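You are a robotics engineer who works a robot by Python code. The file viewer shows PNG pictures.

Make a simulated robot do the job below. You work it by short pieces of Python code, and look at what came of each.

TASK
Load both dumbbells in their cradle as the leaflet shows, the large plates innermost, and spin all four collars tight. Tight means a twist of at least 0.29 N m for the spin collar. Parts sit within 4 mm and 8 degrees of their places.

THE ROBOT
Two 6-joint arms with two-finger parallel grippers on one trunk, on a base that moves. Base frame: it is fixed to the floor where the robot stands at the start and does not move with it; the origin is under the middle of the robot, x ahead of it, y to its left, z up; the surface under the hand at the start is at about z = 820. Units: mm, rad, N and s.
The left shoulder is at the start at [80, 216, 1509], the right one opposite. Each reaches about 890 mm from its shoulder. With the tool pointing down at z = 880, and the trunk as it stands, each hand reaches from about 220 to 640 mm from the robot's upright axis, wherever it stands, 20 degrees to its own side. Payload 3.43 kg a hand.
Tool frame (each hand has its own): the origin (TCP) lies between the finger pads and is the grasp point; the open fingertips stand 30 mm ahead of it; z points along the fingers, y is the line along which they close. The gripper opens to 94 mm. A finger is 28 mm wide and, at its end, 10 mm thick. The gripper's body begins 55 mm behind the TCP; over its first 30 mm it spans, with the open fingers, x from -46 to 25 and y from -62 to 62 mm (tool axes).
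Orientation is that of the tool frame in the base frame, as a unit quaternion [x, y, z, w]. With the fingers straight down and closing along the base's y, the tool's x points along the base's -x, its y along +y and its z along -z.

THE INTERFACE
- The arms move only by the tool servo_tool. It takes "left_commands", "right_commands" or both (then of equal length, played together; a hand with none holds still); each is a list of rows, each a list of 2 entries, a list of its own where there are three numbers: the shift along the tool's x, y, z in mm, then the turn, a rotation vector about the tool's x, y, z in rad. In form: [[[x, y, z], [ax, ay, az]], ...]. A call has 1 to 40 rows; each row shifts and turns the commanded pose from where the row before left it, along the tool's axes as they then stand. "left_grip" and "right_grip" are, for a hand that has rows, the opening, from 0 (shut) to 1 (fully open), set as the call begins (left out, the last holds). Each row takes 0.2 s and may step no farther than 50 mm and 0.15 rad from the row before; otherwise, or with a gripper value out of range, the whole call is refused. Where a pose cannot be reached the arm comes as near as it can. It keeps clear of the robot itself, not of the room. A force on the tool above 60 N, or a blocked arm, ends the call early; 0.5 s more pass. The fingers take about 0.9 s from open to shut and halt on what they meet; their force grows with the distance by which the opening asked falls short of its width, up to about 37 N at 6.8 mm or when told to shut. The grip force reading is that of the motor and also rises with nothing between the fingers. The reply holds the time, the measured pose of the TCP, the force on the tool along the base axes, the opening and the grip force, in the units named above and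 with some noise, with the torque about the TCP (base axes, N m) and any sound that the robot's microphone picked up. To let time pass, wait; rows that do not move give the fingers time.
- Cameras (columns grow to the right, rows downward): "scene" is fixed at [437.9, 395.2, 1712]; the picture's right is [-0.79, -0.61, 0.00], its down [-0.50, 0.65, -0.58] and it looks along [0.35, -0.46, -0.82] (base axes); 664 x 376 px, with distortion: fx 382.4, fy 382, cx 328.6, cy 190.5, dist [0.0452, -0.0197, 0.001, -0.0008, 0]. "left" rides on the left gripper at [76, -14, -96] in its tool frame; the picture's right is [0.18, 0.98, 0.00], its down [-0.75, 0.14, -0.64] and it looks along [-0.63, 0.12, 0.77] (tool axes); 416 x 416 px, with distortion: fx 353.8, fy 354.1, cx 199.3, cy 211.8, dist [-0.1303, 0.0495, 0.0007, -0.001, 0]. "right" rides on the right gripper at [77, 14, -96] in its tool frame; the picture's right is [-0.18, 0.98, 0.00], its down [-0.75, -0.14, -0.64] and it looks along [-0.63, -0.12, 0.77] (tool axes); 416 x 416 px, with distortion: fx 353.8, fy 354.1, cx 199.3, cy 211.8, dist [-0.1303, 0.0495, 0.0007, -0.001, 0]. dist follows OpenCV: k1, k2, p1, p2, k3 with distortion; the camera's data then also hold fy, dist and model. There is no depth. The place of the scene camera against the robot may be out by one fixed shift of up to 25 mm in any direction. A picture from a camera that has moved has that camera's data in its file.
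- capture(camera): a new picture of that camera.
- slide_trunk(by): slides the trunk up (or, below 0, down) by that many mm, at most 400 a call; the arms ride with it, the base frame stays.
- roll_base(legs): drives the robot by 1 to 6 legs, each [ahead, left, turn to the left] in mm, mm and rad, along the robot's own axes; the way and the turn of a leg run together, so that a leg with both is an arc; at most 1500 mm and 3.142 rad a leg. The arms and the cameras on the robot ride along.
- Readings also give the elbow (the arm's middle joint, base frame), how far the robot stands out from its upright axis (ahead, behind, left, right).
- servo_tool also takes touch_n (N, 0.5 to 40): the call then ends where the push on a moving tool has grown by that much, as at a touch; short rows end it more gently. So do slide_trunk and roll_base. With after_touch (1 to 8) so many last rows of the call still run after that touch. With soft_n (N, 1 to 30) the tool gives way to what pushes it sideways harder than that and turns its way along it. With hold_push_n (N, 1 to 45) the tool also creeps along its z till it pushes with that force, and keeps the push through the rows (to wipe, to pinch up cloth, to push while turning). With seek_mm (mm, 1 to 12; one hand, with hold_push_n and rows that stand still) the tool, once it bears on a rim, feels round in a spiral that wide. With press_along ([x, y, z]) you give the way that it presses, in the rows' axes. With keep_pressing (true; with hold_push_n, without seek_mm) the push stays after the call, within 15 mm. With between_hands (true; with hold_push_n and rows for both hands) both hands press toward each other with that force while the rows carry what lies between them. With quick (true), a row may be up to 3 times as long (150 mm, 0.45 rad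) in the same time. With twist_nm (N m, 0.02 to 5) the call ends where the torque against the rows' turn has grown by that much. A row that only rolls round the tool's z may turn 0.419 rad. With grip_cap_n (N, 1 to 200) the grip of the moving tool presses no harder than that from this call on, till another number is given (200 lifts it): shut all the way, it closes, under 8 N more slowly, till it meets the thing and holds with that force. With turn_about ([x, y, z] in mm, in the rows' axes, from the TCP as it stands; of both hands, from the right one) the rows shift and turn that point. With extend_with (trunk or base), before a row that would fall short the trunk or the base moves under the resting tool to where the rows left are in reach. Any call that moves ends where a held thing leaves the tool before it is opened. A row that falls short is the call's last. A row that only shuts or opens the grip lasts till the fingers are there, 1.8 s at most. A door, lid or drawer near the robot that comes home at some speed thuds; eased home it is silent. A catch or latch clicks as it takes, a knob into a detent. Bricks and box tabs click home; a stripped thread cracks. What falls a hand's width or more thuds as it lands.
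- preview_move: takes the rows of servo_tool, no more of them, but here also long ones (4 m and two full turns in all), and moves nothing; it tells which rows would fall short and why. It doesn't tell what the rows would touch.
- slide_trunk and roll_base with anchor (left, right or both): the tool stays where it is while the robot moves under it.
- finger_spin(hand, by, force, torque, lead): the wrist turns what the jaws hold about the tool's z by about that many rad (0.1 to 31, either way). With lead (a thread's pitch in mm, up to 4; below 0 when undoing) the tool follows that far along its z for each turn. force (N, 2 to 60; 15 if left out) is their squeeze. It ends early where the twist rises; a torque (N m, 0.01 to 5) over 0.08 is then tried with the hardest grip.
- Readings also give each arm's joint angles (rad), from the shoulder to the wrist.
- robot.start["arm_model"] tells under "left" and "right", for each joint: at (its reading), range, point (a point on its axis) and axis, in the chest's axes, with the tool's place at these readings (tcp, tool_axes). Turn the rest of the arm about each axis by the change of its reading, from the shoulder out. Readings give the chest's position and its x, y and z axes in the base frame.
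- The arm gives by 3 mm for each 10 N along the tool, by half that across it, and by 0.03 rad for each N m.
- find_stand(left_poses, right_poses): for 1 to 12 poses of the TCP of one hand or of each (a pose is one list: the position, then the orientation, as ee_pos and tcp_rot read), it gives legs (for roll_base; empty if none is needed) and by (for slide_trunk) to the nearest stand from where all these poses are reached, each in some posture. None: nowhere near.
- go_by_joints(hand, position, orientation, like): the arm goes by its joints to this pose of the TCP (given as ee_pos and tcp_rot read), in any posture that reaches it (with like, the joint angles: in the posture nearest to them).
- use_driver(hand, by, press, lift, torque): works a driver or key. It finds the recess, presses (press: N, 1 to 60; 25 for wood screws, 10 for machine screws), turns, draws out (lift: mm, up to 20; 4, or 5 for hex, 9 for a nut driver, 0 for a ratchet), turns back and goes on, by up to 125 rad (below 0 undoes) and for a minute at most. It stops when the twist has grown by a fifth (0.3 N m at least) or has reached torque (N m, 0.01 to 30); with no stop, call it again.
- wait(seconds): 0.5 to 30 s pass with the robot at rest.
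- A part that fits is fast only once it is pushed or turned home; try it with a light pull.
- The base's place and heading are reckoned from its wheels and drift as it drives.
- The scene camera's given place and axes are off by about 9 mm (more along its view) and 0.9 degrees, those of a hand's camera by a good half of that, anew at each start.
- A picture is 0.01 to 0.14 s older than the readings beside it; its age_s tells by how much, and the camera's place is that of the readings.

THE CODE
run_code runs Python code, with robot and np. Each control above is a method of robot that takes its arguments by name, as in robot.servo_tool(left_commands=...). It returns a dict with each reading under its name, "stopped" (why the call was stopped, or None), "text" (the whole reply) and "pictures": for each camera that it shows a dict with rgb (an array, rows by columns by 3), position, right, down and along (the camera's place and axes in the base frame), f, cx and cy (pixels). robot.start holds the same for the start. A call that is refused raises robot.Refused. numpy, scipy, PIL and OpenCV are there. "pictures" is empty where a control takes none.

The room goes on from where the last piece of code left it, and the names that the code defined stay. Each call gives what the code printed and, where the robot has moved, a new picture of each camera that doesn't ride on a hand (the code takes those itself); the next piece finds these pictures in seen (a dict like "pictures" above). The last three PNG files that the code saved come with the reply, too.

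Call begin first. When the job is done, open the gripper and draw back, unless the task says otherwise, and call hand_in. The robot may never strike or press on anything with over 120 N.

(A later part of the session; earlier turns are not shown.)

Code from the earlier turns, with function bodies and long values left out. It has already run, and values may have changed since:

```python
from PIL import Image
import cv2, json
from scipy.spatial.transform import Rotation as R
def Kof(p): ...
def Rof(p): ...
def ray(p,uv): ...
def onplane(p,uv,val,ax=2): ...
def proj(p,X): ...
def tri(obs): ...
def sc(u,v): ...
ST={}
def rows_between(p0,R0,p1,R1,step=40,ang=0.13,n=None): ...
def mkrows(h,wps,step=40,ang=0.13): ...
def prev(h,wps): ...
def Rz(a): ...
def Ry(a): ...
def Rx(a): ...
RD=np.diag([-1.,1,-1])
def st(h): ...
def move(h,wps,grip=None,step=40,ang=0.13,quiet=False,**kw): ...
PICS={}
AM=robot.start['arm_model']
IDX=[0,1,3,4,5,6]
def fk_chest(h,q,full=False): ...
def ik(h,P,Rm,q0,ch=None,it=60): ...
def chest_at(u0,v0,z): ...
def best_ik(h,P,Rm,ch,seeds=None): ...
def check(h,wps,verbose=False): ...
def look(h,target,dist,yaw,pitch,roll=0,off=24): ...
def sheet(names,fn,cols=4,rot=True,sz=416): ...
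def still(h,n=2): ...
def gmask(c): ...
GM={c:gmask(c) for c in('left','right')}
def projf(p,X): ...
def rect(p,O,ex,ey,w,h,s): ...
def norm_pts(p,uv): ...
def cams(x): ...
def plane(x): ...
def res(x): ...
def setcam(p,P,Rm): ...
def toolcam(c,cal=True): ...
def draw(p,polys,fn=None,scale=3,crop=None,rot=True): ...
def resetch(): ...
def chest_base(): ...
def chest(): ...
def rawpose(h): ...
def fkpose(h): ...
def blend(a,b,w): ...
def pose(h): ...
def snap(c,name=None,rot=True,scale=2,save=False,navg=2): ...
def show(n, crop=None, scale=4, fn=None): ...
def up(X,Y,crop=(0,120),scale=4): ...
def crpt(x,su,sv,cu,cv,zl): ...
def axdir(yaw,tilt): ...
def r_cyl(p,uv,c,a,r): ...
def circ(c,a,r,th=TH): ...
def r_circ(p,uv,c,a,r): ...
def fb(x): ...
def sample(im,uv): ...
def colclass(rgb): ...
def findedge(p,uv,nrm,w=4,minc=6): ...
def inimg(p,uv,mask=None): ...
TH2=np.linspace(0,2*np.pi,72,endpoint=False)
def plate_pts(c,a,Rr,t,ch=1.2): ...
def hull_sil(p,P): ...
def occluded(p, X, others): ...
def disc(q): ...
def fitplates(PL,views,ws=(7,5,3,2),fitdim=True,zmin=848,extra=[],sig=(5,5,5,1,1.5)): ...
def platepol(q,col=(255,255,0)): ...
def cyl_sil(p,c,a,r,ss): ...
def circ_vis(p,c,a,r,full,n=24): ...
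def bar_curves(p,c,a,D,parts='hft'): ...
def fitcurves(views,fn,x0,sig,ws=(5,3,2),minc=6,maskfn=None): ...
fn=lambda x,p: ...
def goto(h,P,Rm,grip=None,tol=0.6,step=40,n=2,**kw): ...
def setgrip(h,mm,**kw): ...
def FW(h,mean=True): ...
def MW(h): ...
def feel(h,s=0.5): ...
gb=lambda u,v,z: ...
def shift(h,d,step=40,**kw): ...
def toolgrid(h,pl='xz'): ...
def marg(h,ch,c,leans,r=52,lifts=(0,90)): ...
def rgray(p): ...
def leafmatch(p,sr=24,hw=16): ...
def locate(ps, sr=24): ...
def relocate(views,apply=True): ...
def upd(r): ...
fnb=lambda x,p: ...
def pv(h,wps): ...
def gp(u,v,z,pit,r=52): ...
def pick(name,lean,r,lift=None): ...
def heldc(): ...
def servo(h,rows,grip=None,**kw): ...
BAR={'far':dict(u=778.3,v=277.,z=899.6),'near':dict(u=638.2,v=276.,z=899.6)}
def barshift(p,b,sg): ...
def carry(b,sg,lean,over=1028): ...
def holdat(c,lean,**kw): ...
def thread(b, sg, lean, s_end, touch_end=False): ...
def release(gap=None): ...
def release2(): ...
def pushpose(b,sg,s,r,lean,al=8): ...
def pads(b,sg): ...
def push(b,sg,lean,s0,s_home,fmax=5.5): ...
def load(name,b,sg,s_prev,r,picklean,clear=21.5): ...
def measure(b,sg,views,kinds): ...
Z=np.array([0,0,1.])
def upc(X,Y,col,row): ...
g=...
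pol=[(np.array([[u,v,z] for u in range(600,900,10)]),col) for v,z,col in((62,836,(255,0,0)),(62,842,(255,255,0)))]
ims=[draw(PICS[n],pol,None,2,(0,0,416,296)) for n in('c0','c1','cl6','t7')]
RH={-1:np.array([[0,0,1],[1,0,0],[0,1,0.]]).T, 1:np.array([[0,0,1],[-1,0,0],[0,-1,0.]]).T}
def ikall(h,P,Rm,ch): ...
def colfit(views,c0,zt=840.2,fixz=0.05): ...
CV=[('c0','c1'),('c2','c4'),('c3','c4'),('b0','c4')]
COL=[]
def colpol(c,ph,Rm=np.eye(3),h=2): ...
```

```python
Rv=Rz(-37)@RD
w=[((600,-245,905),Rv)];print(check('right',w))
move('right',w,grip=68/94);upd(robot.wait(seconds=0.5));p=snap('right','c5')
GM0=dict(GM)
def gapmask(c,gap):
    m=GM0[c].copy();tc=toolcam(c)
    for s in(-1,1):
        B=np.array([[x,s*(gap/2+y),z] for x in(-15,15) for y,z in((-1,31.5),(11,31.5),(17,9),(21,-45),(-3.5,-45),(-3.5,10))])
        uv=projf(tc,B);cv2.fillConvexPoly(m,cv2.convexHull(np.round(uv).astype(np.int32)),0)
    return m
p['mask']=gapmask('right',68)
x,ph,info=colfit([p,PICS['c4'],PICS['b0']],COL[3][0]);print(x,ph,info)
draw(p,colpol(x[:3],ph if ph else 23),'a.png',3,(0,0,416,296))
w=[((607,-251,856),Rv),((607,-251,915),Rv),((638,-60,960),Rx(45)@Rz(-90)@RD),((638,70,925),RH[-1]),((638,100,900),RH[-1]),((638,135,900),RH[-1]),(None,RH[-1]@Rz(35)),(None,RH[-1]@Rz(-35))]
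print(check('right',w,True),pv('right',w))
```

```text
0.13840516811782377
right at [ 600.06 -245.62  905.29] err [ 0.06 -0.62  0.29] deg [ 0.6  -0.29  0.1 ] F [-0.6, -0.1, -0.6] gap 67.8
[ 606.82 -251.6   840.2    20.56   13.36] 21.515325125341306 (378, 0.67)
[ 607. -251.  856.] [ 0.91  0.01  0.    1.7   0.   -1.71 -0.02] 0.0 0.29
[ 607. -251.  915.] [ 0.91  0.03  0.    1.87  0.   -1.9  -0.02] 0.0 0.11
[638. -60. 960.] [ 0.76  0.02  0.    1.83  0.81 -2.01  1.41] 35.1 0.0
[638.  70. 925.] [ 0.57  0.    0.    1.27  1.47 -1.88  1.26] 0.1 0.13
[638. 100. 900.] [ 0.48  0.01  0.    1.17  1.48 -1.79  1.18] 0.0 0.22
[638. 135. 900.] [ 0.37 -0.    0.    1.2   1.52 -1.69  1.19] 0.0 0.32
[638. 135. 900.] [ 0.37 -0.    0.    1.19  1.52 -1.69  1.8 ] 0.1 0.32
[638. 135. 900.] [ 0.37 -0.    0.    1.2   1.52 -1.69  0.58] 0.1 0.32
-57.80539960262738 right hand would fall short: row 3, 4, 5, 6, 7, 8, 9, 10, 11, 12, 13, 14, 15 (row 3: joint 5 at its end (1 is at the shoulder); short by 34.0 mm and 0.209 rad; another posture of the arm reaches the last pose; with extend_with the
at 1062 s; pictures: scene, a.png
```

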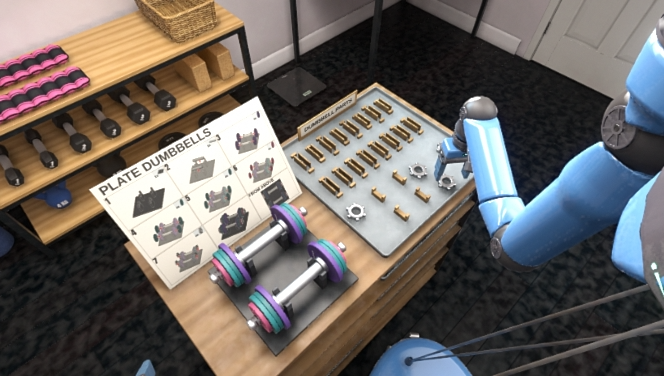

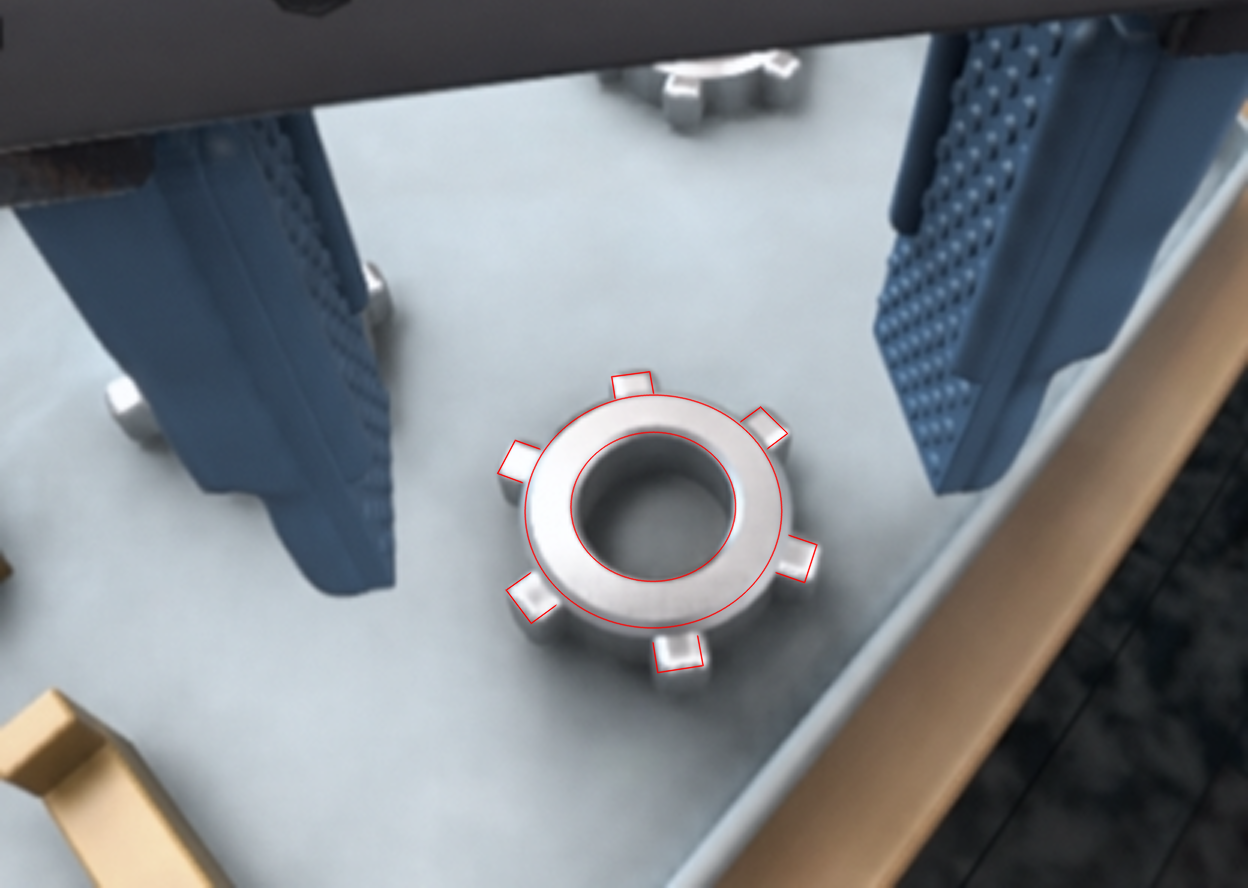

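```python
COL[3]=(x,ph,info)
print(onplane(p,up(870,690,(0,120),3),825))
def pickcol(h,c,yaw):
    Rv=Rz(yaw)@RD
    goto(h,(c[0],c[1],885),Rv,grip=66/94,step=25,n=1)
    r=goto(h,(c[0],c[1],858),Rv,step=7,touch_n=4,tol=0.4);print('down',feel(h),pose(h)[0])
    r=goto(h,(c[0],c[1],856.8),Rv,step=7,touch_n=4,tol=0.4,n=1);print('down',feel(h),pose(h)[0])
    setgrip(h,0);F,M=feel(h);P,Rm=pose(h);print('grip',ST[h+'_finger_gap'],F,M,P,'collar top in tool',Rm.T@(np.array([c[0],c[1],840.2])-P))
    shift(h,[0,0,10],step=5);shift(h,[0,0,45]);print(feel(h),ST[h+'_finger_gap'])
pickcol('right',x,21.5)
def inhand(h,name):
    p=snap(h,name);tc=toolcam(h);tc['rgb']=p['rgb'];tc['mask']=gapmask(h,ST[h+'_finger_gap'])
    fn=lambda x,p:[circ(x[:3],Z,20.7,TH2),circ(x[:3],Z,13.6,TH2)]
    x,info=fitcurves([tc],fn,[0,0,16.5],[2,2,0.3],ws=(4,3,2),minc=4);print('in hand',x,info)
    draw(tc,colpol(x[:3],0,h=-2),name+'.png',4,(40,30,376,290));return x
inhand('right','ih')
```

```text
[[ 562.95 -256.1   825.  ]]
down (array([-0.26, -0.12,  0.07]), array([ 0.02, -0.04,  0.  ])) [ 606.14 -251.99  857.36]
down (array([-0.18,  0.18,  0.06]), array([0.01, 0.  , 0.02])) [ 607.   -251.62  856.93]
grip 53.3 [ 0.14 -0.19  0.16] [-0.01 -0.    0.  ] [ 606.65 -251.67  856.91] collar top in tool [-0.16  0.04 16.71]
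(array([ 0.06, -0.21, -1.5 ]), array([ 0.01,  0.02, -0.02])) 53.3
in hand [ 0.39  0.59 15.33] (117, 0.41)
at 1073 s; pictures: scene, ih.png
```

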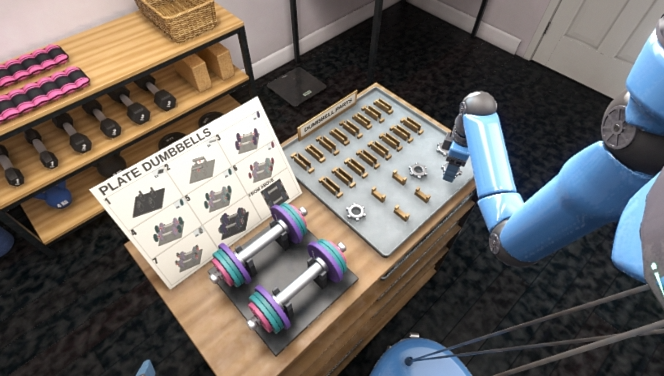

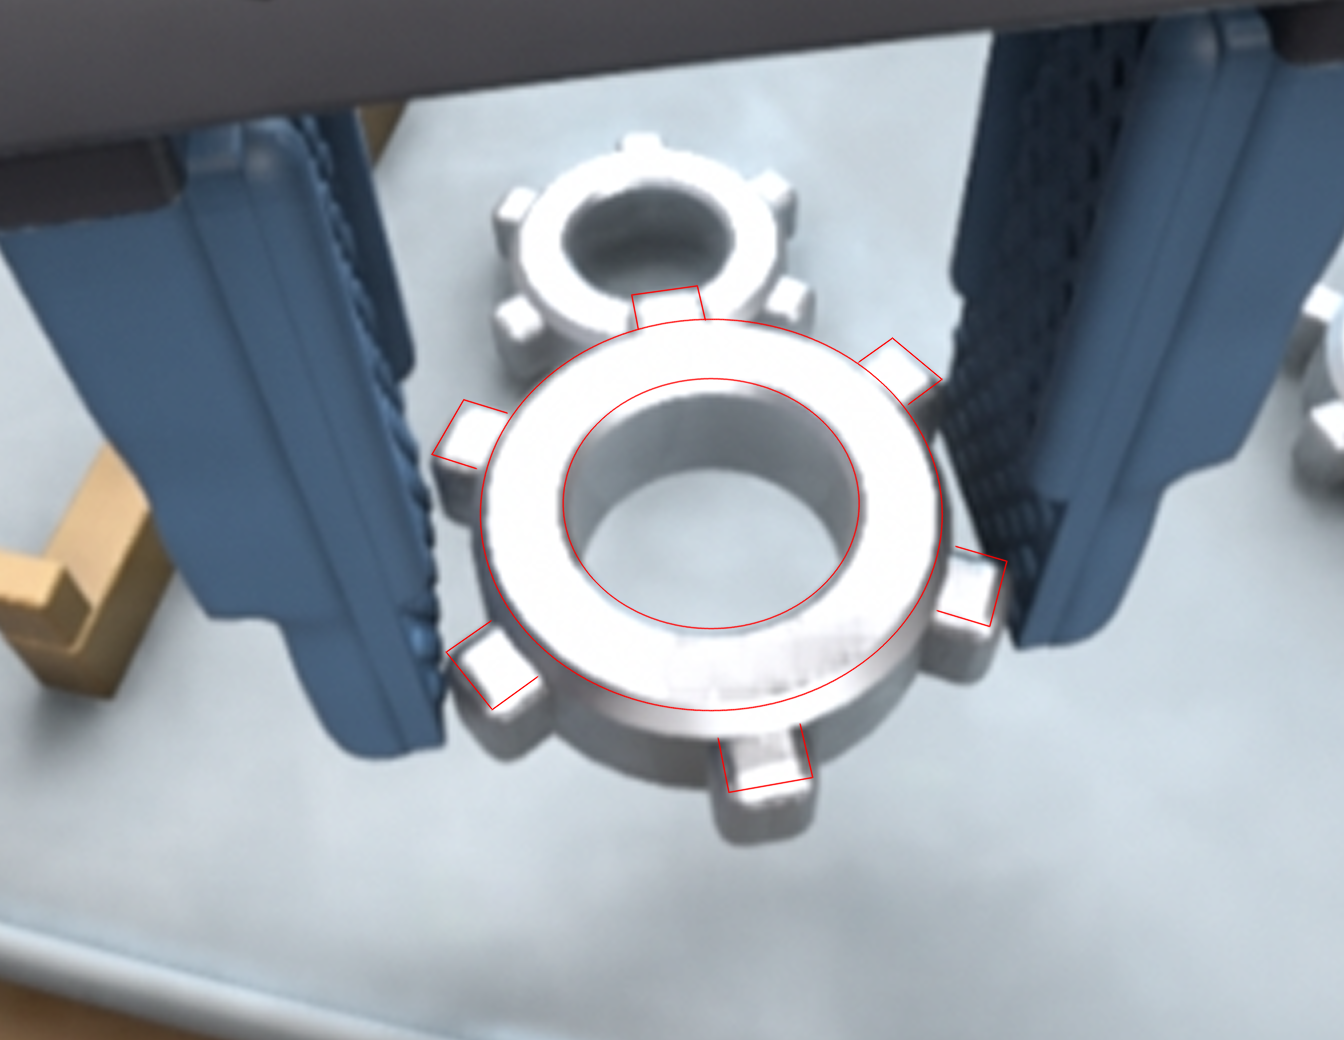

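```python
def keypts(h,q,gap=60):
    c,C=chest();P,Rm,pts,axs=fk_chest(h,q,True);P=c+C@P;Rm=C@Rm;pts=c+pts@C.T;sy=1 if h=='right' else -1
    L=[[x,s*(gap/2+12),33] for x in(-15,15) for s in(-1,1)]+[[x,s*62,z] for x in(-25,25) for s in(-1,1) for z in(-48,-105)]+[[-46,s*22,z] for s in(-1,1) for z in(-55,-105)]+[[x,sy*y,z] for x,z in((88,-82),(110,-97),(95,-125),(68,-100)) for y in(-2,34)]
    X=np.c_[P+np.array(L)@Rm.T,np.zeros(len(L))]
    S=[np.r_[P-135*Rm[:,2],40],np.r_[pts[4],42]]+[np.r_[pts[4]+(pts[2]-pts[4])*f,48] for f in(0.25,0.5,0.75,1)]
    return np.vstack([X,S]),P,Rm
def hmap(u,v,r=0):
    z=0
    if u+r>548 and -440-r<v<515+r: z=822
    if u+r>555 and -410-r<v<60+r: z=853
    if 570-r<u<850+r and 135-r<v<420+r: z=958
    if 75-r<v<500+r and u+r>864: z=max(z,min(1085,821+(u+r-864)/0.577))
    return z
def clear(h,q):
    X,P,Rm=keypts(h,q);return min(x[2]-x[3]-hmap(x[0],x[1],x[3]) for x in X)
def jplan(h,goals,verbose=True):
    q=np.array(ST[h+'_joint angles']);w=[];rg=np.array(AM[h]['range']);out=[]
    for P,Rm,seed in goals:
        q1,e,m=ik(h,P,Rm,seed if seed is not None else q);assert e<1,(P,e,q1)
        n=int(max(1,np.ceil(np.abs(q1-q).max()/0.12)))
        for i in range(1,n+1):
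            qi=q+(q1-q)*i/n;X,Pi,Ri=keypts(h,qi);w.append((Pi,R.from_matrix(Ri).as_matrix()));out.append(np.r_[Pi,clear(h,qi),qi[IDX]])
        w[-1]=(np.array(P,float),Rm);q=q1
    if verbose: print(np.array(out))
    return w,min(o[3] for o in out)
SH={'right':[0.5,0,0,1.2,1.5,-1.8,1.2],'left':[0.5,0,0,1.2,1.5,-1.8,1.2]}
w,cl=jplan('right',[((650,-170,950),Ry(-22)@RD,None),((638,60,925),RH[-1],SH['right'])]);print(cl,pv('right',w))
```

```text
[[ 617.55 -237.14  916.96   28.46    0.88   -0.01    1.92    0.04   -1.83   -0.93]
 [ 627.18 -221.27  922.77   32.75    0.85   -0.05    1.97    0.07   -1.78   -0.82]
 [ 635.88 -204.73  930.23   39.54    0.82   -0.08    2.02    0.11   -1.73   -0.7 ]
 [ 643.52 -187.6   939.33   48.89    0.79   -0.12    2.08    0.15   -1.68   -0.59]
 [ 649.99 -169.99  950.04   60.82    0.76   -0.16    2.13    0.19   -1.63   -0.47]
 [ 654.47 -148.83  935.28   40.6     0.75   -0.15    2.07    0.27   -1.65   -0.36]
 [ 657.46 -127.53  922.69   23.66    0.74   -0.14    2.01    0.36   -1.67   -0.24]
 [ 659.11 -106.39  912.3    10.21    0.73   -0.12    1.96    0.44   -1.69   -0.13]
 [ 659.6   -85.66  904.1     0.4     0.72   -0.11    1.9     0.53   -1.7    -0.01]
 [ 659.12  -65.59  898.04   -6.22    0.7    -0.1     1.84    0.61   -1.72    0.1 ]
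 [ 657.83  -46.42  894.04  -12.65    0.69   -0.09    1.78    0.7    -1.74    0.22]
 [ 655.95  -28.35  892.    -15.76    0.68   -0.08    1.72    0.78   -1.76    0.34]
 [ 653.63  -11.57  891.77  -15.6     0.67   -0.07    1.67    0.87   -1.78    0.45]
 [ 651.06    3.76  893.2   -12.3     0.66   -0.06    1.61    0.95   -1.8     0.57]
 [ 648.39   17.51  896.09   -6.07    0.65   -0.04    1.55    1.04   -1.82    0.68]
 [ 645.78   29.59  900.24    2.81    0.64   -0.03    1.49    1.12   -1.83    0.8 ]
 [ 643.34   39.91  905.43   19.87    0.63   -0.02    1.44    1.21   -1.85    0.91]
 [ 641.18   48.43  911.45   20.1     0.62   -0.01    1.38    1.29   -1.87    1.03]
 [ 639.38   55.12  918.05   22.23    0.61    0.      1.32    1.38   -1.89    1.14]
 [ 638.     60.01  925.01   26.01    0.6     0.01    1.26    1.46   -1.91    1.26]]
-15.758387191169732 every row is in reach
at 1073 s; pictures: scene
```

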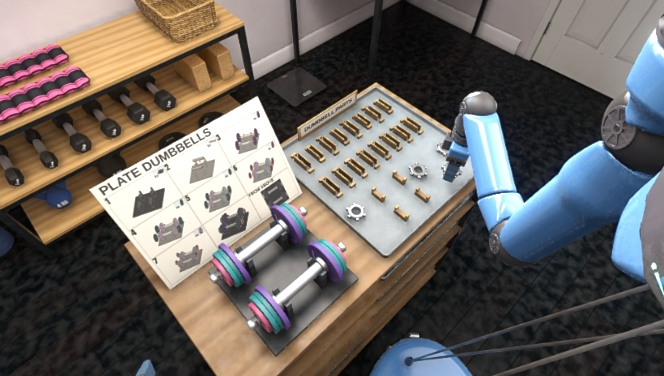

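```python
mid=w[11];
w,cl=jplan('right',[((650,-170,970),Ry(-28)@RD,None),(mid[0]+[10,0,60],mid[1],None),((638,70,928),RH[-1],SH['right'])]);t=pv('right',w);print(cl,t)
if cl>20 and t.startswith('every'):
    move('right',w);st('right');p=snap('right','ih',save=True)
```

```text
[[ 617.8  -237.41  919.12   30.08    0.89   -0.02    1.93    0.05   -1.82   -0.94]
 [ 627.65 -221.65  928.04   37.19    0.86   -0.06    2.      0.1    -1.76   -0.83]
 [ 636.44 -205.08  939.53   48.01    0.84   -0.11    2.06    0.15   -1.7    -0.72]
 [ 643.95 -187.81  953.55   62.57    0.82   -0.15    2.13    0.2    -1.64   -0.61]
 [ 649.98 -169.98  970.04   80.85    0.79   -0.2     2.2     0.25   -1.58   -0.5 ]
 [ 655.32 -153.13  962.88   68.81    0.78   -0.18    2.16    0.31   -1.61   -0.39]
 [ 659.68 -136.23  957.07   58.9     0.77   -0.16    2.13    0.37   -1.64   -0.28]
 [ 663.07 -119.43  952.6    51.22    0.75   -0.15    2.09    0.44   -1.68   -0.17]
 [ 665.53 -102.88  949.45   45.85    0.74   -0.13    2.06    0.5    -1.71   -0.06]
 [ 667.13  -86.71  947.59   42.8     0.73   -0.11    2.02    0.56   -1.75    0.05]
 [ 667.9   -71.06  946.97   42.05    0.71   -0.1     1.98    0.63   -1.78    0.16]
 [ 667.91  -56.04  947.55   41.93    0.7    -0.08    1.95    0.69   -1.81    0.26]
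 [ 667.23  -41.77  949.25   42.09    0.68   -0.06    1.91    0.75   -1.85    0.37]
 [ 665.95  -28.35  952.     44.24    0.67   -0.05    1.88    0.82   -1.88    0.48]
 [ 662.59   -8.9   943.63   36.41    0.66   -0.04    1.79    0.91   -1.88    0.6 ]
 [ 658.51    9.05  937.38   32.58    0.64   -0.03    1.71    1.01   -1.88    0.71]
 [ 654.07   25.28  933.01   32.5     0.63   -0.03    1.63    1.1    -1.88    0.82]
 [ 649.56   39.6   930.24   46.      0.61   -0.02    1.54    1.19   -1.88    0.93]
 [ 645.25   51.87  928.73   38.83    0.6    -0.01    1.46    1.29   -1.88    1.05]
 [ 641.35   62.01  928.11   32.71    0.58   -0.01    1.37    1.38   -1.88    1.16]
 [ 638.     70.    928.01   29.01    0.57   -0.      1.29    1.48   -1.88    1.27]]
29.00985432120001 every row is in reach
right at [637.24  70.94 927.87] err [-0.76  0.94 -0.13] deg [-0.2  -0.21 -0.02] F [0.1, 0.0, -1.7] gap 53.3
right pos [637.24  70.94 927.87] z [ 0.  1. -0.] y [ 1. -0.  0.] F [0.1, 0.0, -1.7] M [0.0, 0.05, -0.01] gap 53.3 gf 36.3 q [0.567, -0.005, 0.0, 1.295, 1.475, -1.88, 1.271] t 1080.4
at 1080 s; pictures: scene, ih.png
```

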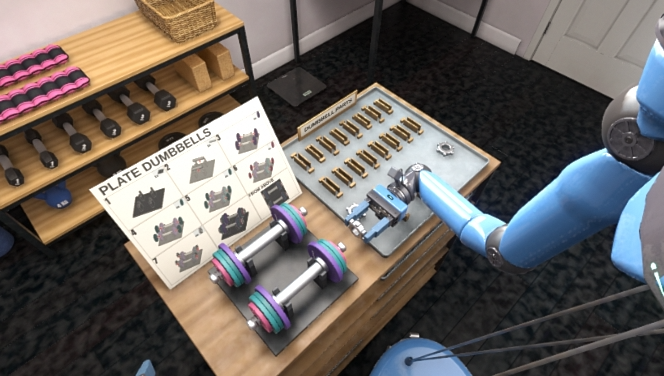

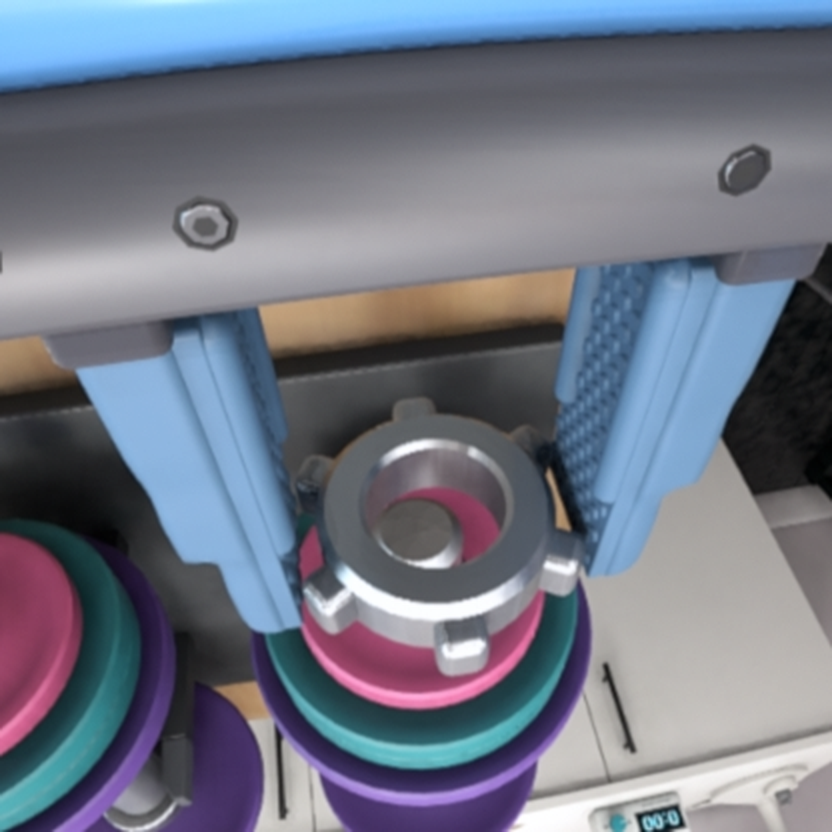

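```python
def holdpose(h,b,lean,up_=0,v=276.5):
    Rm=Ry(-lean)@Rz(-90 if h=='left' else 90)@RD
    return np.array([BAR[b]['u'],v,900.])-(14+up_)*Rm[:,2],Rm
st('left')
for lean in(15,22,30):
    w=[((660,420,1040),Rz(-45)@Ry(-30)@RD),holdpose('left','near',lean,95),holdpose('left','near',lean,0)]
    print(lean,check('left',w),pv('left',w))
```

```text
left pos [ 660.28  637.91 1029.48] z [ 0.55 -0.15 -0.82] y [0.26 0.97 0.  ] F [-0.2, 0.5, -0.1] M [0.03, -0.01, 0.0] gap 94.1 gf 0.0 q [0.463, 0.274, 0.0, 1.803, 0.494, -1.684, -0.813] t 1080.4
15 0.09544874189433972 every row is in reach
22 0.13207246687571228 every row is in reach
30 0.13207246687571228 every row is in reach
at 1080 s; pictures: scene
```

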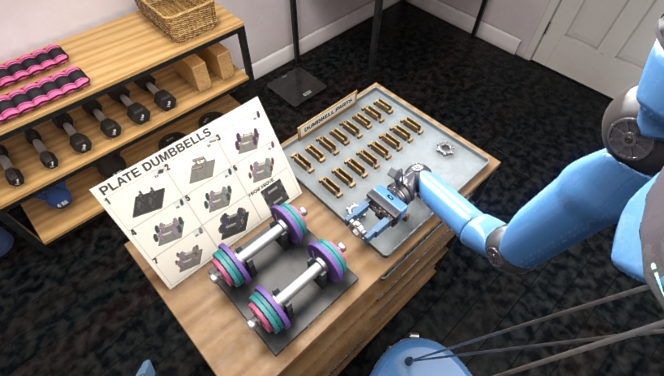

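```python
def relax(h,F0,n=3):
    for i in range(n):
        F,M=feel(h);F=F-F0
        if np.abs(F).max()<1.3: break
        shift(h,np.clip(F*0.2,-1.5,1.5))
    print('relaxed',F,M)
def holdbar(h,b,lean):
    move(h,[holdpose(h,b,lean,95)],grip=46/94,quiet=True)
    goto(h,*holdpose(h,b,lean,45),n=1,step=20)
    r=goto(h,*holdpose(h,b,lean,0),step=8,touch_n=4,tol=0.5);assert not r['stopped']
    F0,M0=feel(h,1);setgrip(h,0);print('hold gap',ST[h+'_finger_gap'],feel(h));relax(h,F0)
move('left',[((660,420,1040),Rz(-45)@Ry(-30)@RD)],quiet=True)
holdbar('left','near',20)
goto('right',(638,92,902),RH[-1],step=10,touch_n=4);print(feel('right'))
def tipfit(p,b,sg):
    B=BAR[b];a=np.array([0,1.,0])
    return fitcurves([p],lambda x,p:[circ(np.array([x[0],B['v']+sg*137,x[1]]),a,x[2],TH2)],[B['u'],900,9.5],[2,2,0.5],ws=(4,3,2),minc=4)
p=snap('right','ih');P,Rm=p['tcp']
pol=[(circ(np.array([638,276.7-137,900]),np.array([0,1.,0]),9.5),(255,0,0)),(circ(np.array([638,276.7-111.5,899.3]),np.array([0,1.,0]),37),(255,255,0))]+colpol(P+Rm@[0.4,0.6,15.5],0,Rm,-2)
draw(p,pol,'a.png',4,(40,0,376,290),rot=False);
```

```text
hold gap 27.9 (array([2.69, 0.22, 0.93]), array([-0.04,  0.04,  0.07]))
relaxed [-1.76 -0.28 -2.93] [-0.02  0.09  0.1 ]
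(array([-0.3 , -0.08, -1.47]), array([-0.03,  0.02,  0.04]))
at 1098 s; pictures: scene, a.png
```

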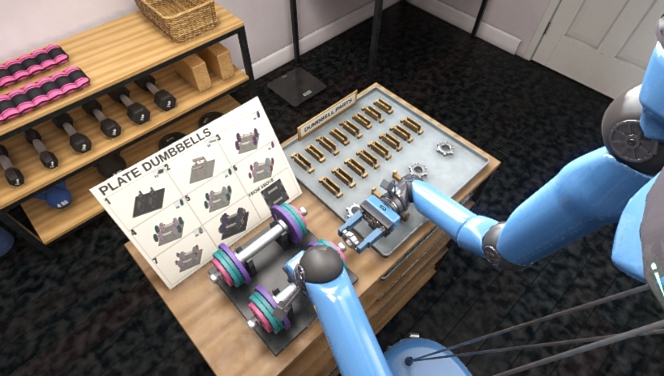

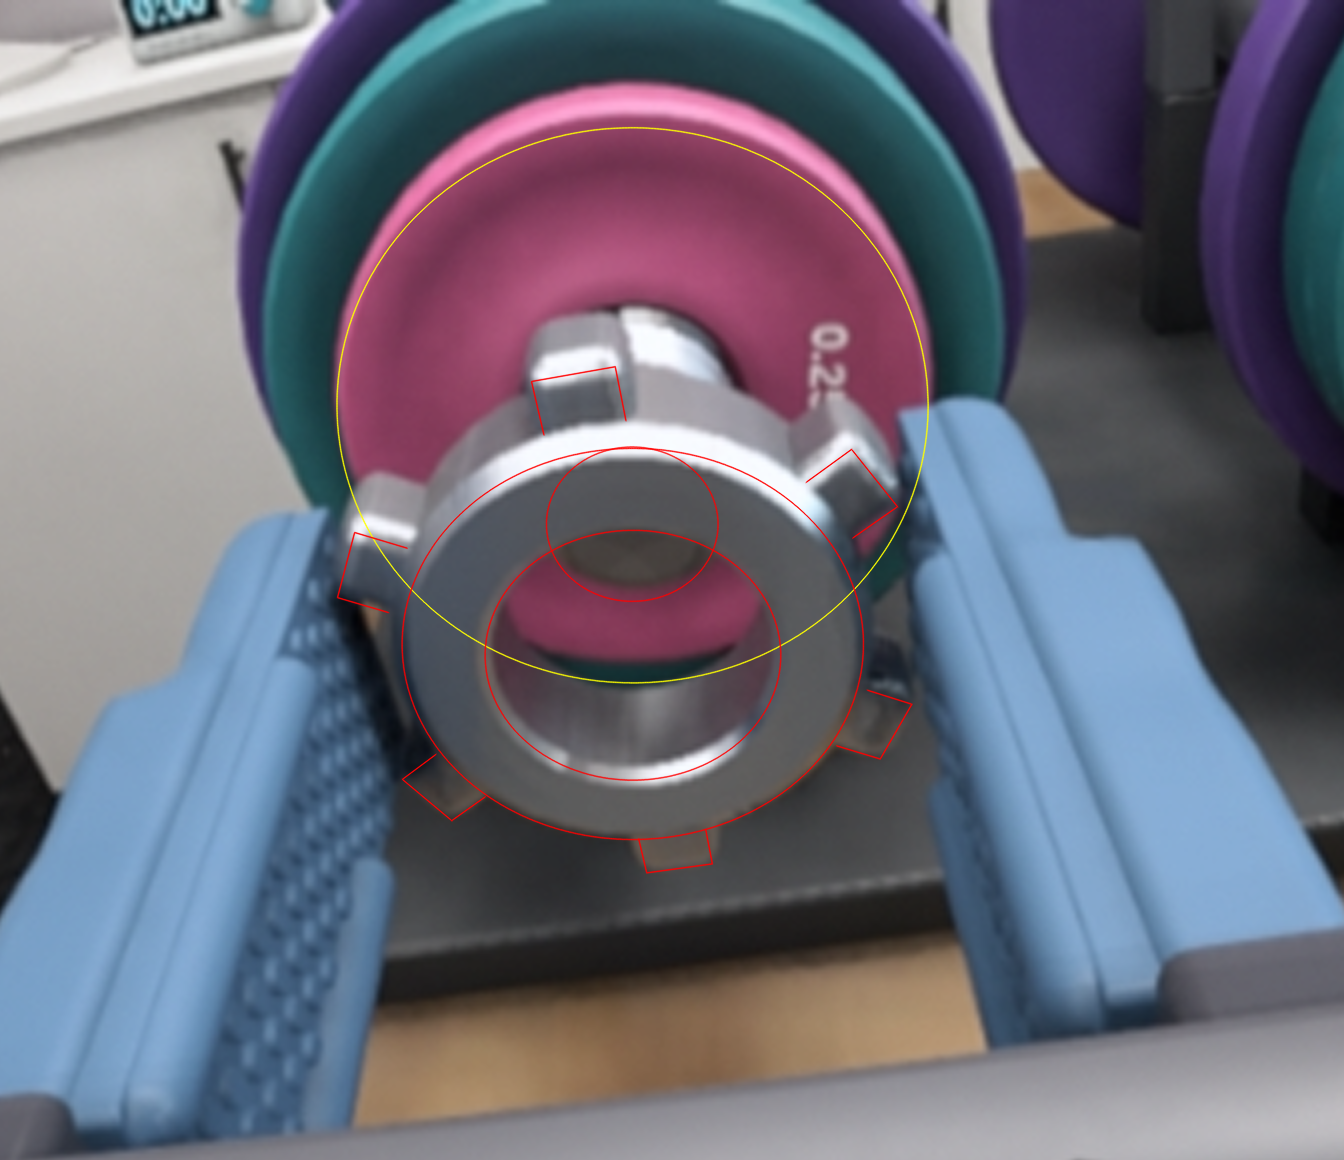

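```python
def axisfit(p,b,sg):
    B=BAR[b];a=np.array([0,1.,0]);th=np.radians(np.linspace(0,180,40))
    def fn(x,p): return [circ(np.array([x[0],B['v']+sg*s,x[1]]),a,r,th) for s,r in((103.6,37.2),(83.2,47.9),(71.7,55.8))]
    return fitcurves([p],fn,[B['u'],901],[3,3],ws=(5,3,2))
p['mask']=gapmask('right',53.3)
print(axisfit(p,'near',-1))
CO={'off':np.array([0.4,0.3,32.3])}
def colpos(h,b,sg):
    P,Rm=pose(h);c=P+Rm@CO['off'];return np.array([(c[1]-BAR[b]['v'])*sg,c[0],c[2]])
print(colpos('right','near',-1))
```

```text
(array([638.73, 902.13]), (71, 0.45))
[152.26 638.58 902.29]
at 1098 s; pictures: none, as the robot has not moved
```

```python
def tstep(h,dz=0,rot=0,n=None,dxy=(0,0),**kw):
    n=n or int(max(1,np.ceil(abs(dz)/2),np.ceil(abs(rot)/0.14)))
    return servo(h,[[[dxy[0]/n,dxy[1]/n,dz/n],[0,0,rot/n]]]*n,**kw)
F0,M0=feel('right',1.5);FL0,ML0=feel('left',1)
def rd(h='right',b='near',sg=-1):
    F,M=feel(h);o='left' if h=='right' else 'right';print(colpos(h,b,sg),'F',F-F0,'M',M-M0,'other M',MW(o)-ML0,'q7',ST[h+'_joint angles'][6],'gap',ST[h+'_finger_gap']);return F-F0,M-M0
tstep('right',12,touch_n=3);rd()
for i in range(8):
    r=tstep('right',2,n=2,touch_n=4);F,M=rd()
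    if r['stopped'] or F[1]<-3: break
p=snap('right','ih');draw(p,[],'a.png',3,(40,0,376,290),rot=False);
```

```text
[139.99 638.56 902.96] F [-0.02  0.09 -0.24] M [-0.04  0.    0.05] other M [-0.09 -0.02 -0.03] q7 1.192 gap 53.3
[137.89 638.3  903.13] F [ 0.34  0.06 -0.05] M [-0.02  0.03  0.01] other M [ 0.   -0.01 -0.03] q7 1.192 gap 53.3
[135.62 638.1  902.68] F [-0.17  1.18 -3.46] M [-0.12  0.06  0.1 ] other M [ 0.02  0.01 -0.06] q7 1.194 gap 53.3
STOPPED: stopped in row 2 (right hand): the force on the tool changed by as much as was asked;
[135.58 638.2  902.23] F [-1.21 -0.27 -1.99] M [-0.11  0.02  0.08] other M [-0.06 -0.02 -0.09] q7 1.192 gap 53.3
at 1106 s; pictures: scene, a.png
```

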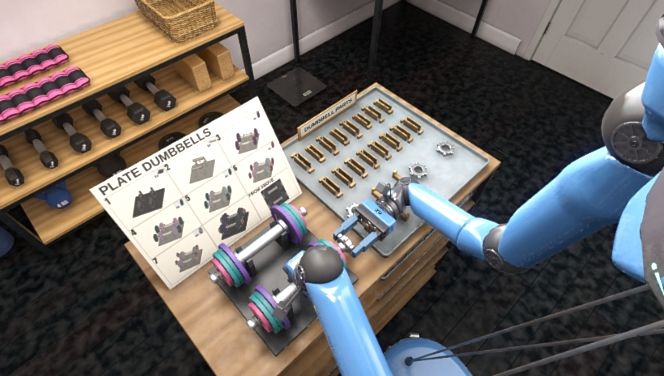

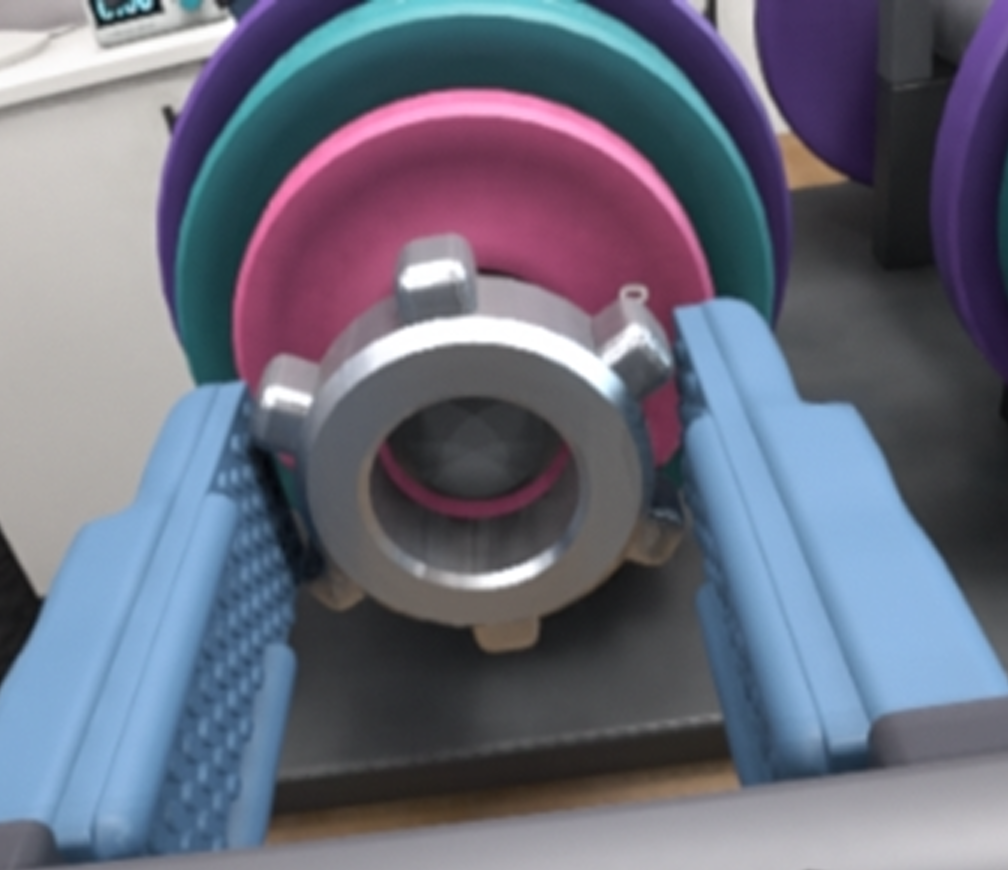

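```python
shift('right',[-0.3,0,-0.5]);rd()
tstep('right',1.2);rd()
tstep('right',0.3,0.5,twist_nm=0.15);rd()
tstep('right',-1.5);rd()
```

```text
[135.58 638.21 902.25] F [-0.42 -0.23 -1.69] M [-0.11  0.01  0.07] other M [-0.1  -0.05 -0.09] q7 1.192 gap 53.3
[135.63 638.38 902.57] F [-0.54 -3.36 -2.01] M [-0.13  0.03  0.09] other M [-0.06 -0.04 -0.03] q7 1.194 gap 53.3
[134.99 638.09 902.24] F [-1.05 -3.22 -0.03] M [ 0.06 -0.05  0.04] other M [-0.06 -0.01  0.02] q7 1.681 gap 53.3
[135.04 638.33 902.55] F [-0.63 -0.35 -3.52] M [ 0.08 -0.04  0.  ] other M [-0.08 -0.03 -0.07] q7 1.682 gap 53.3
at 1111 s; pictures: scene
```

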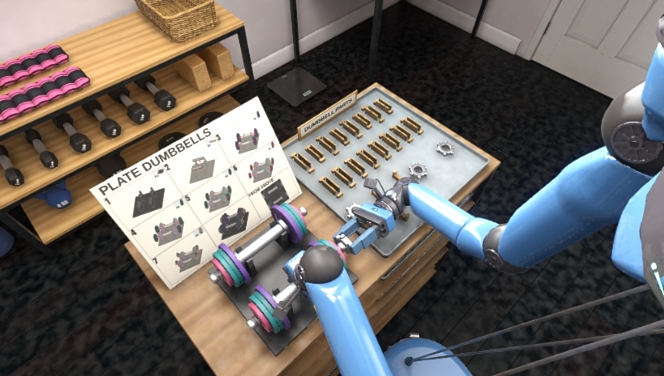

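```python
tstep('right',-1.0);rd()
```

```text
[135.43 638.35 902.23] F [1.3  2.05 0.36] M [ 0.08 -0.04  0.  ] other M [ 0.02 -0.01 -0.01] q7 1.681 gap 53.3
at 1112 s; pictures: scene
```

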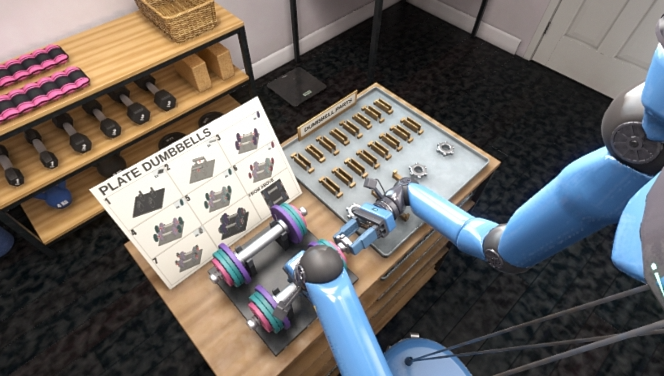

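```python
tstep('right',1.8);tstep('right',0.2,0.18,twist_nm=0.15);rd()
tstep('right',-2.6);rd()
tstep('right',1.8);rd()
```

```text
[134.92 638.22 902.76] F [ 1.71 -1.6   2.44] M [ 0.02 -0.07  0.  ] other M [-0.07 -0.   -0.08] q7 1.868 gap 53.3
[135.37 638.43 902.77] F [ 1.22  2.93 -0.21] M [ 0.11 -0.04  0.  ] other M [-0.08 -0.03 -0.08] q7 1.869 gap 53.3
[134.88 637.99 902.45] F [-0.11  0.31  2.35] M [0.06 0.01 0.  ] other M [ 0.03 -0.01 -0.01] q7 1.868 gap 53.3
at 1115 s; pictures: scene
```

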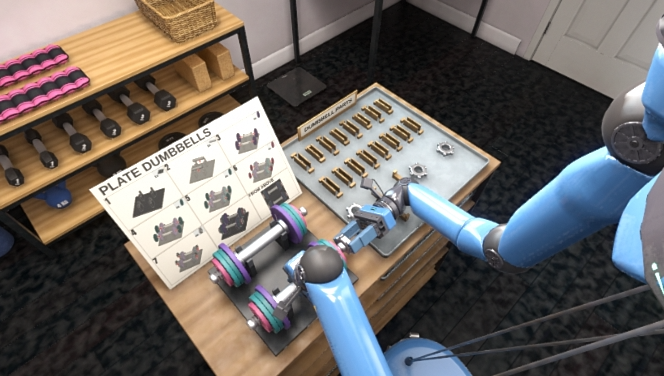

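```python
setgrip('right',63);rd();p=snap('right','i1')
tstep('right',0,-1.047,n=4);rd();p=snap('right','i2');sheet(['i1','i2'],'a.png',2,rot=False,sz=800)
```

```text
[134.98 638.55 902.41] F [0.26 0.37 1.79] M [ 0.01 -0.05  0.05] other M [-0.09 -0.06 -0.11] q7 1.868 gap 63.2
[134.98 637.92 902.76] F [ 0.17 -0.29  1.48] M [ 0.01 -0.02  0.04] other M [ 0.02 -0.04 -0.01] q7 0.822 gap 63.2
at 1118 s; pictures: scene, a.png
```

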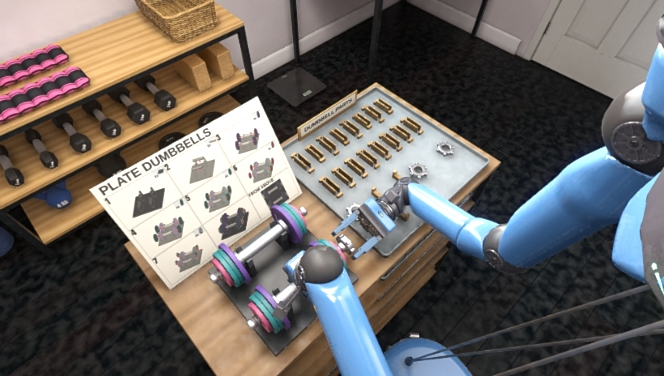

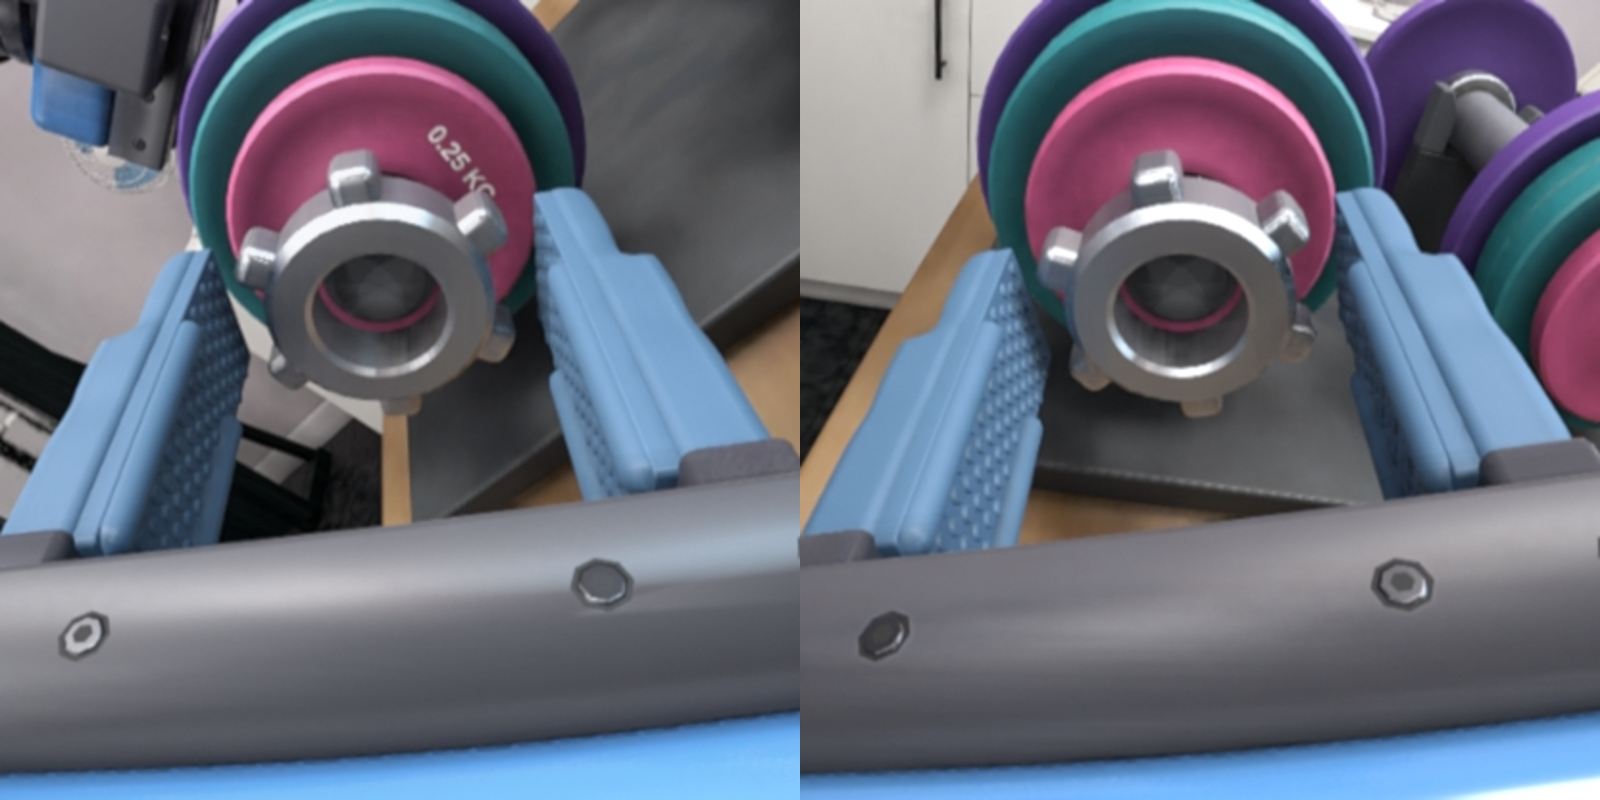

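```python
def colz(h,p,x0,gap=63):
    tc=toolcam(h);tc['rgb']=p['rgb'];tc['mask']=gapmask(h,gap)
    fn=lambda x,p:[circ(x[:3],Z,22.3,np.radians(np.linspace(0,360,60)))[:0]] if False else [circ(x[:3],Z,20.7,TH2),circ(x[:3],Z,13.9,TH2)]
    return fitcurves([tc],fn,x0,[0.02,1,3],ws=(4,3,2),minc=4)
X0,_=colz('right',PICS['i2'],[0.4,0.6,15.4]);print(X0,colz('right',PICS['i1'],[0.4,0.6,15.4]))
ROT={'a':0.68}
def stroke(h,b,sg,lead,tw=0.15,ang=np.pi/3,look_=True):
    setgrip(h,0);g=ST[h+'_finger_gap'];q0=ST[h+'_joint angles'][6]
    r=tstep(h,lead*ang/(2*np.pi),ang,n=6,twist_nm=tw);F,M=feel(h);F=F-F0;M=M-M0;da=ST[h+'_joint angles'][6]-q0;ROT['a']+=abs(da)
    s=colpos(h,b,sg)
    if r['stopped']: print('turned',da,s,F,M);return True
    setgrip(h,63);tstep(h,0,-ang,n=4)
    x=colz(h,snap(h,navg=1),X0)[0] if look_ else None
    print('turns %.2f'%(ROT['a']/2/np.pi),'gap',g,s,'F',F,'Mv %.2f'%M[1],x)
    return False
for i in range(6):
    if stroke('right','near',-1,5): break
```

```text
[ 0.4   0.52 15.07] (array([ 0.4 ,  0.3 , 15.22]), (131, 0.35))
turns 0.27 gap 53.3 [134.16 638.67 902.24] F [-0.55  0.69  5.47] Mv -0.04 [ 0.9   0.7  16.51]
turns 0.44 gap 53.2 [133.66 638.05 901.58] F [-2.72  2.02  2.41] Mv -0.05 [ 0.94  0.48 16.79]
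turns 0.61 gap 53.1 [132.85 638.25 901.63] F [-2.05  1.68  2.58] Mv -0.03 [ 0.4   0.67 18.06]
turns 0.77 gap 53.2 [133.01 638.22 902.09] F [-1.69  1.86  3.41] Mv -0.03 [ 0.4   0.65 18.11]
turns 0.94 gap 53.2 [132.4  637.94 902.16] F [-0.97  0.5   2.05] Mv 0.01 [ 0.4   0.52 19.1 ]
turns 1.11 gap 53.4 [131.72 637.57 901.1 ] F [-1.82  1.78  3.04] Mv -0.08 [ 1.01  0.42 18.27]
at 1150 s; pictures: scene
```

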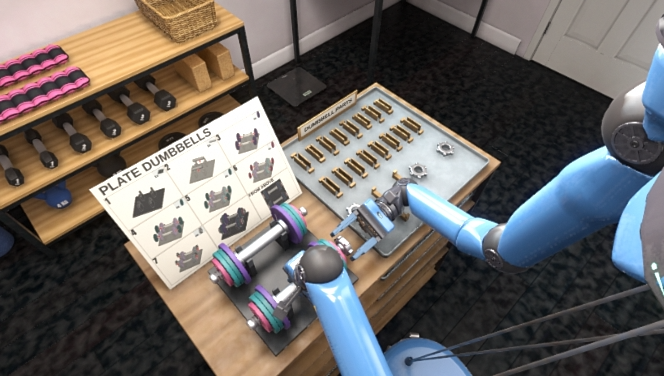

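```python
AX={'u':638.3,'z':902.4}
def recenter(h,b,sg,zc,roll0,zt=17.0):
    # zc: seen z of the collar's outer face in the tool
    P,Rm=pose(h);s=(P[1]-BAR[b]['v'])*sg;R1=RH[sg]@Rz(roll0)
    P1=np.array([AX['u'],BAR[b]['v']+sg*(s-np.clip(zc-zt,-2,2.5)),AX['z']])
    move(h,[(P1,R1)],quiet=True,ang=0.149)
def stroke(h,b,sg,lead=7.5,tw=0.15,roll0=-30):
    setgrip(h,0);g=ST[h+'_finger_gap'];q0=ST[h+'_joint angles'][6];ang=np.pi/3
    r=tstep(h,lead/6,ang,n=6,twist_nm=tw);F,M=feel(h);F=F-F0;M=M-M0;da=ST[h+'_joint angles'][6]-q0;ROT['a']+=abs(da)
    if r['stopped']: print('turned',da,colpos(h,b,sg),F,M);return None
    setgrip(h,63);tstep(h,0,-ang,n=4)
    x=colz(h,snap(h,navg=1),[0.4,0.5,17.])[0];zc=x[2]+(x[0]-0.4)*1.6;s=colpos(h,b,sg);sin=s[0]+32.3-zc-17
    print('turns %.2f'%(ROT['a']/2/np.pi),'gap',g,'inner face %.1f'%sin,s[1:],'F',F,'Mv %.2f'%M[1],x)
    recenter(h,b,sg,zc,roll0);return sin
recenter('right','near',-1,19.2,-30);rd();p=snap('right','i1');draw(p,[],'a.png',2,(40,0,376,290),rot=False)
```

```text
[129.64 638.38 902.65] F [-0.12  0.05  1.13] M [-0.   -0.04  0.06] other M [-0.07 -0.01 -0.04] q7 0.667 gap 63.1
at 1151 s; pictures: scene, a.png
```

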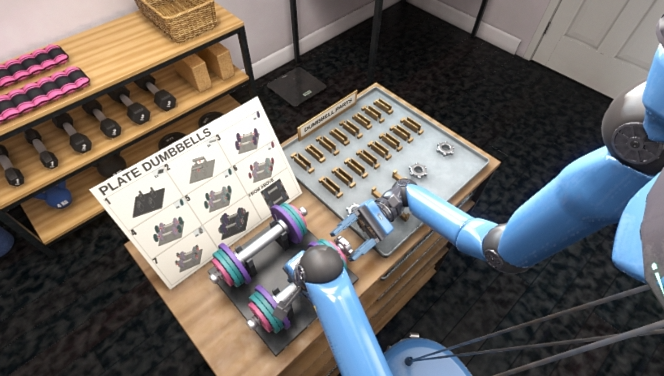

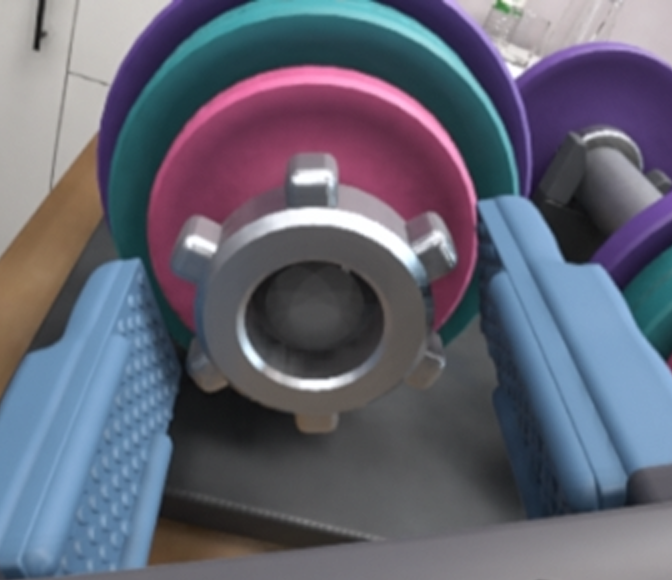

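```python
for i in range(9):
    s=stroke('right','near',-1)
    if s is None or s<115.5: break
p=snap('right','i1');draw(p,[],'a.png',2,(40,0,376,290),rot=False);
```

```text
turns 1.27 gap 55.6 inner face 128.1 [638.73 904.19] F [-2.72 -1.91  1.4 ] Mv -0.06 [ 0.4   1.27 15.25]
turns 1.44 gap 55.3 inner face 126.4 [638.68 902.03] F [ 0.09 -0.19  3.28] Mv 0.02 [ 0.4   0.33 17.03]
turns 1.61 gap 55.5 inner face 128.0 [637.61 903.34] F [3.52 0.55 2.33] Mv -0.04 [ 0.39  0.62 15.65]
turns 1.78 gap 55.7 inner face 125.6 [638.42 903.2 ] F [-1.5  -0.2   1.95] Mv 0.01 [ 0.4  -0.04 17.58]
turns 1.94 gap 55.2 inner face 123.5 [638.57 902.26] F [-2.04  1.41  3.01] Mv 0.00 [ 0.4  -0.14 18.02]
turns 2.11 gap 55.1 inner face 124.1 [638.88 903.36] F [-2.77 -1.6   1.51] Mv -0.02 [-0.23  0.42 16.41]
turns 2.28 gap 55.3 inner face 121.9 [638.14 902.04] F [-0.7   0.72  2.56] Mv -0.03 [ 0.4   0.68 17.67]
turns 2.44 gap 55.3 inner face 121.0 [638.48 902.58] F [ 2.33 -1.08  2.86] Mv -0.05 [ 0.4   0.91 16.85]
turns 2.61 gap 55.2 inner face 121.9 [637.47 903.43] F [ 2.06 -1.35  1.53] Mv -0.01 [ 0.4   0.9  14.61]
at 1205 s; pictures: scene, a.png
```

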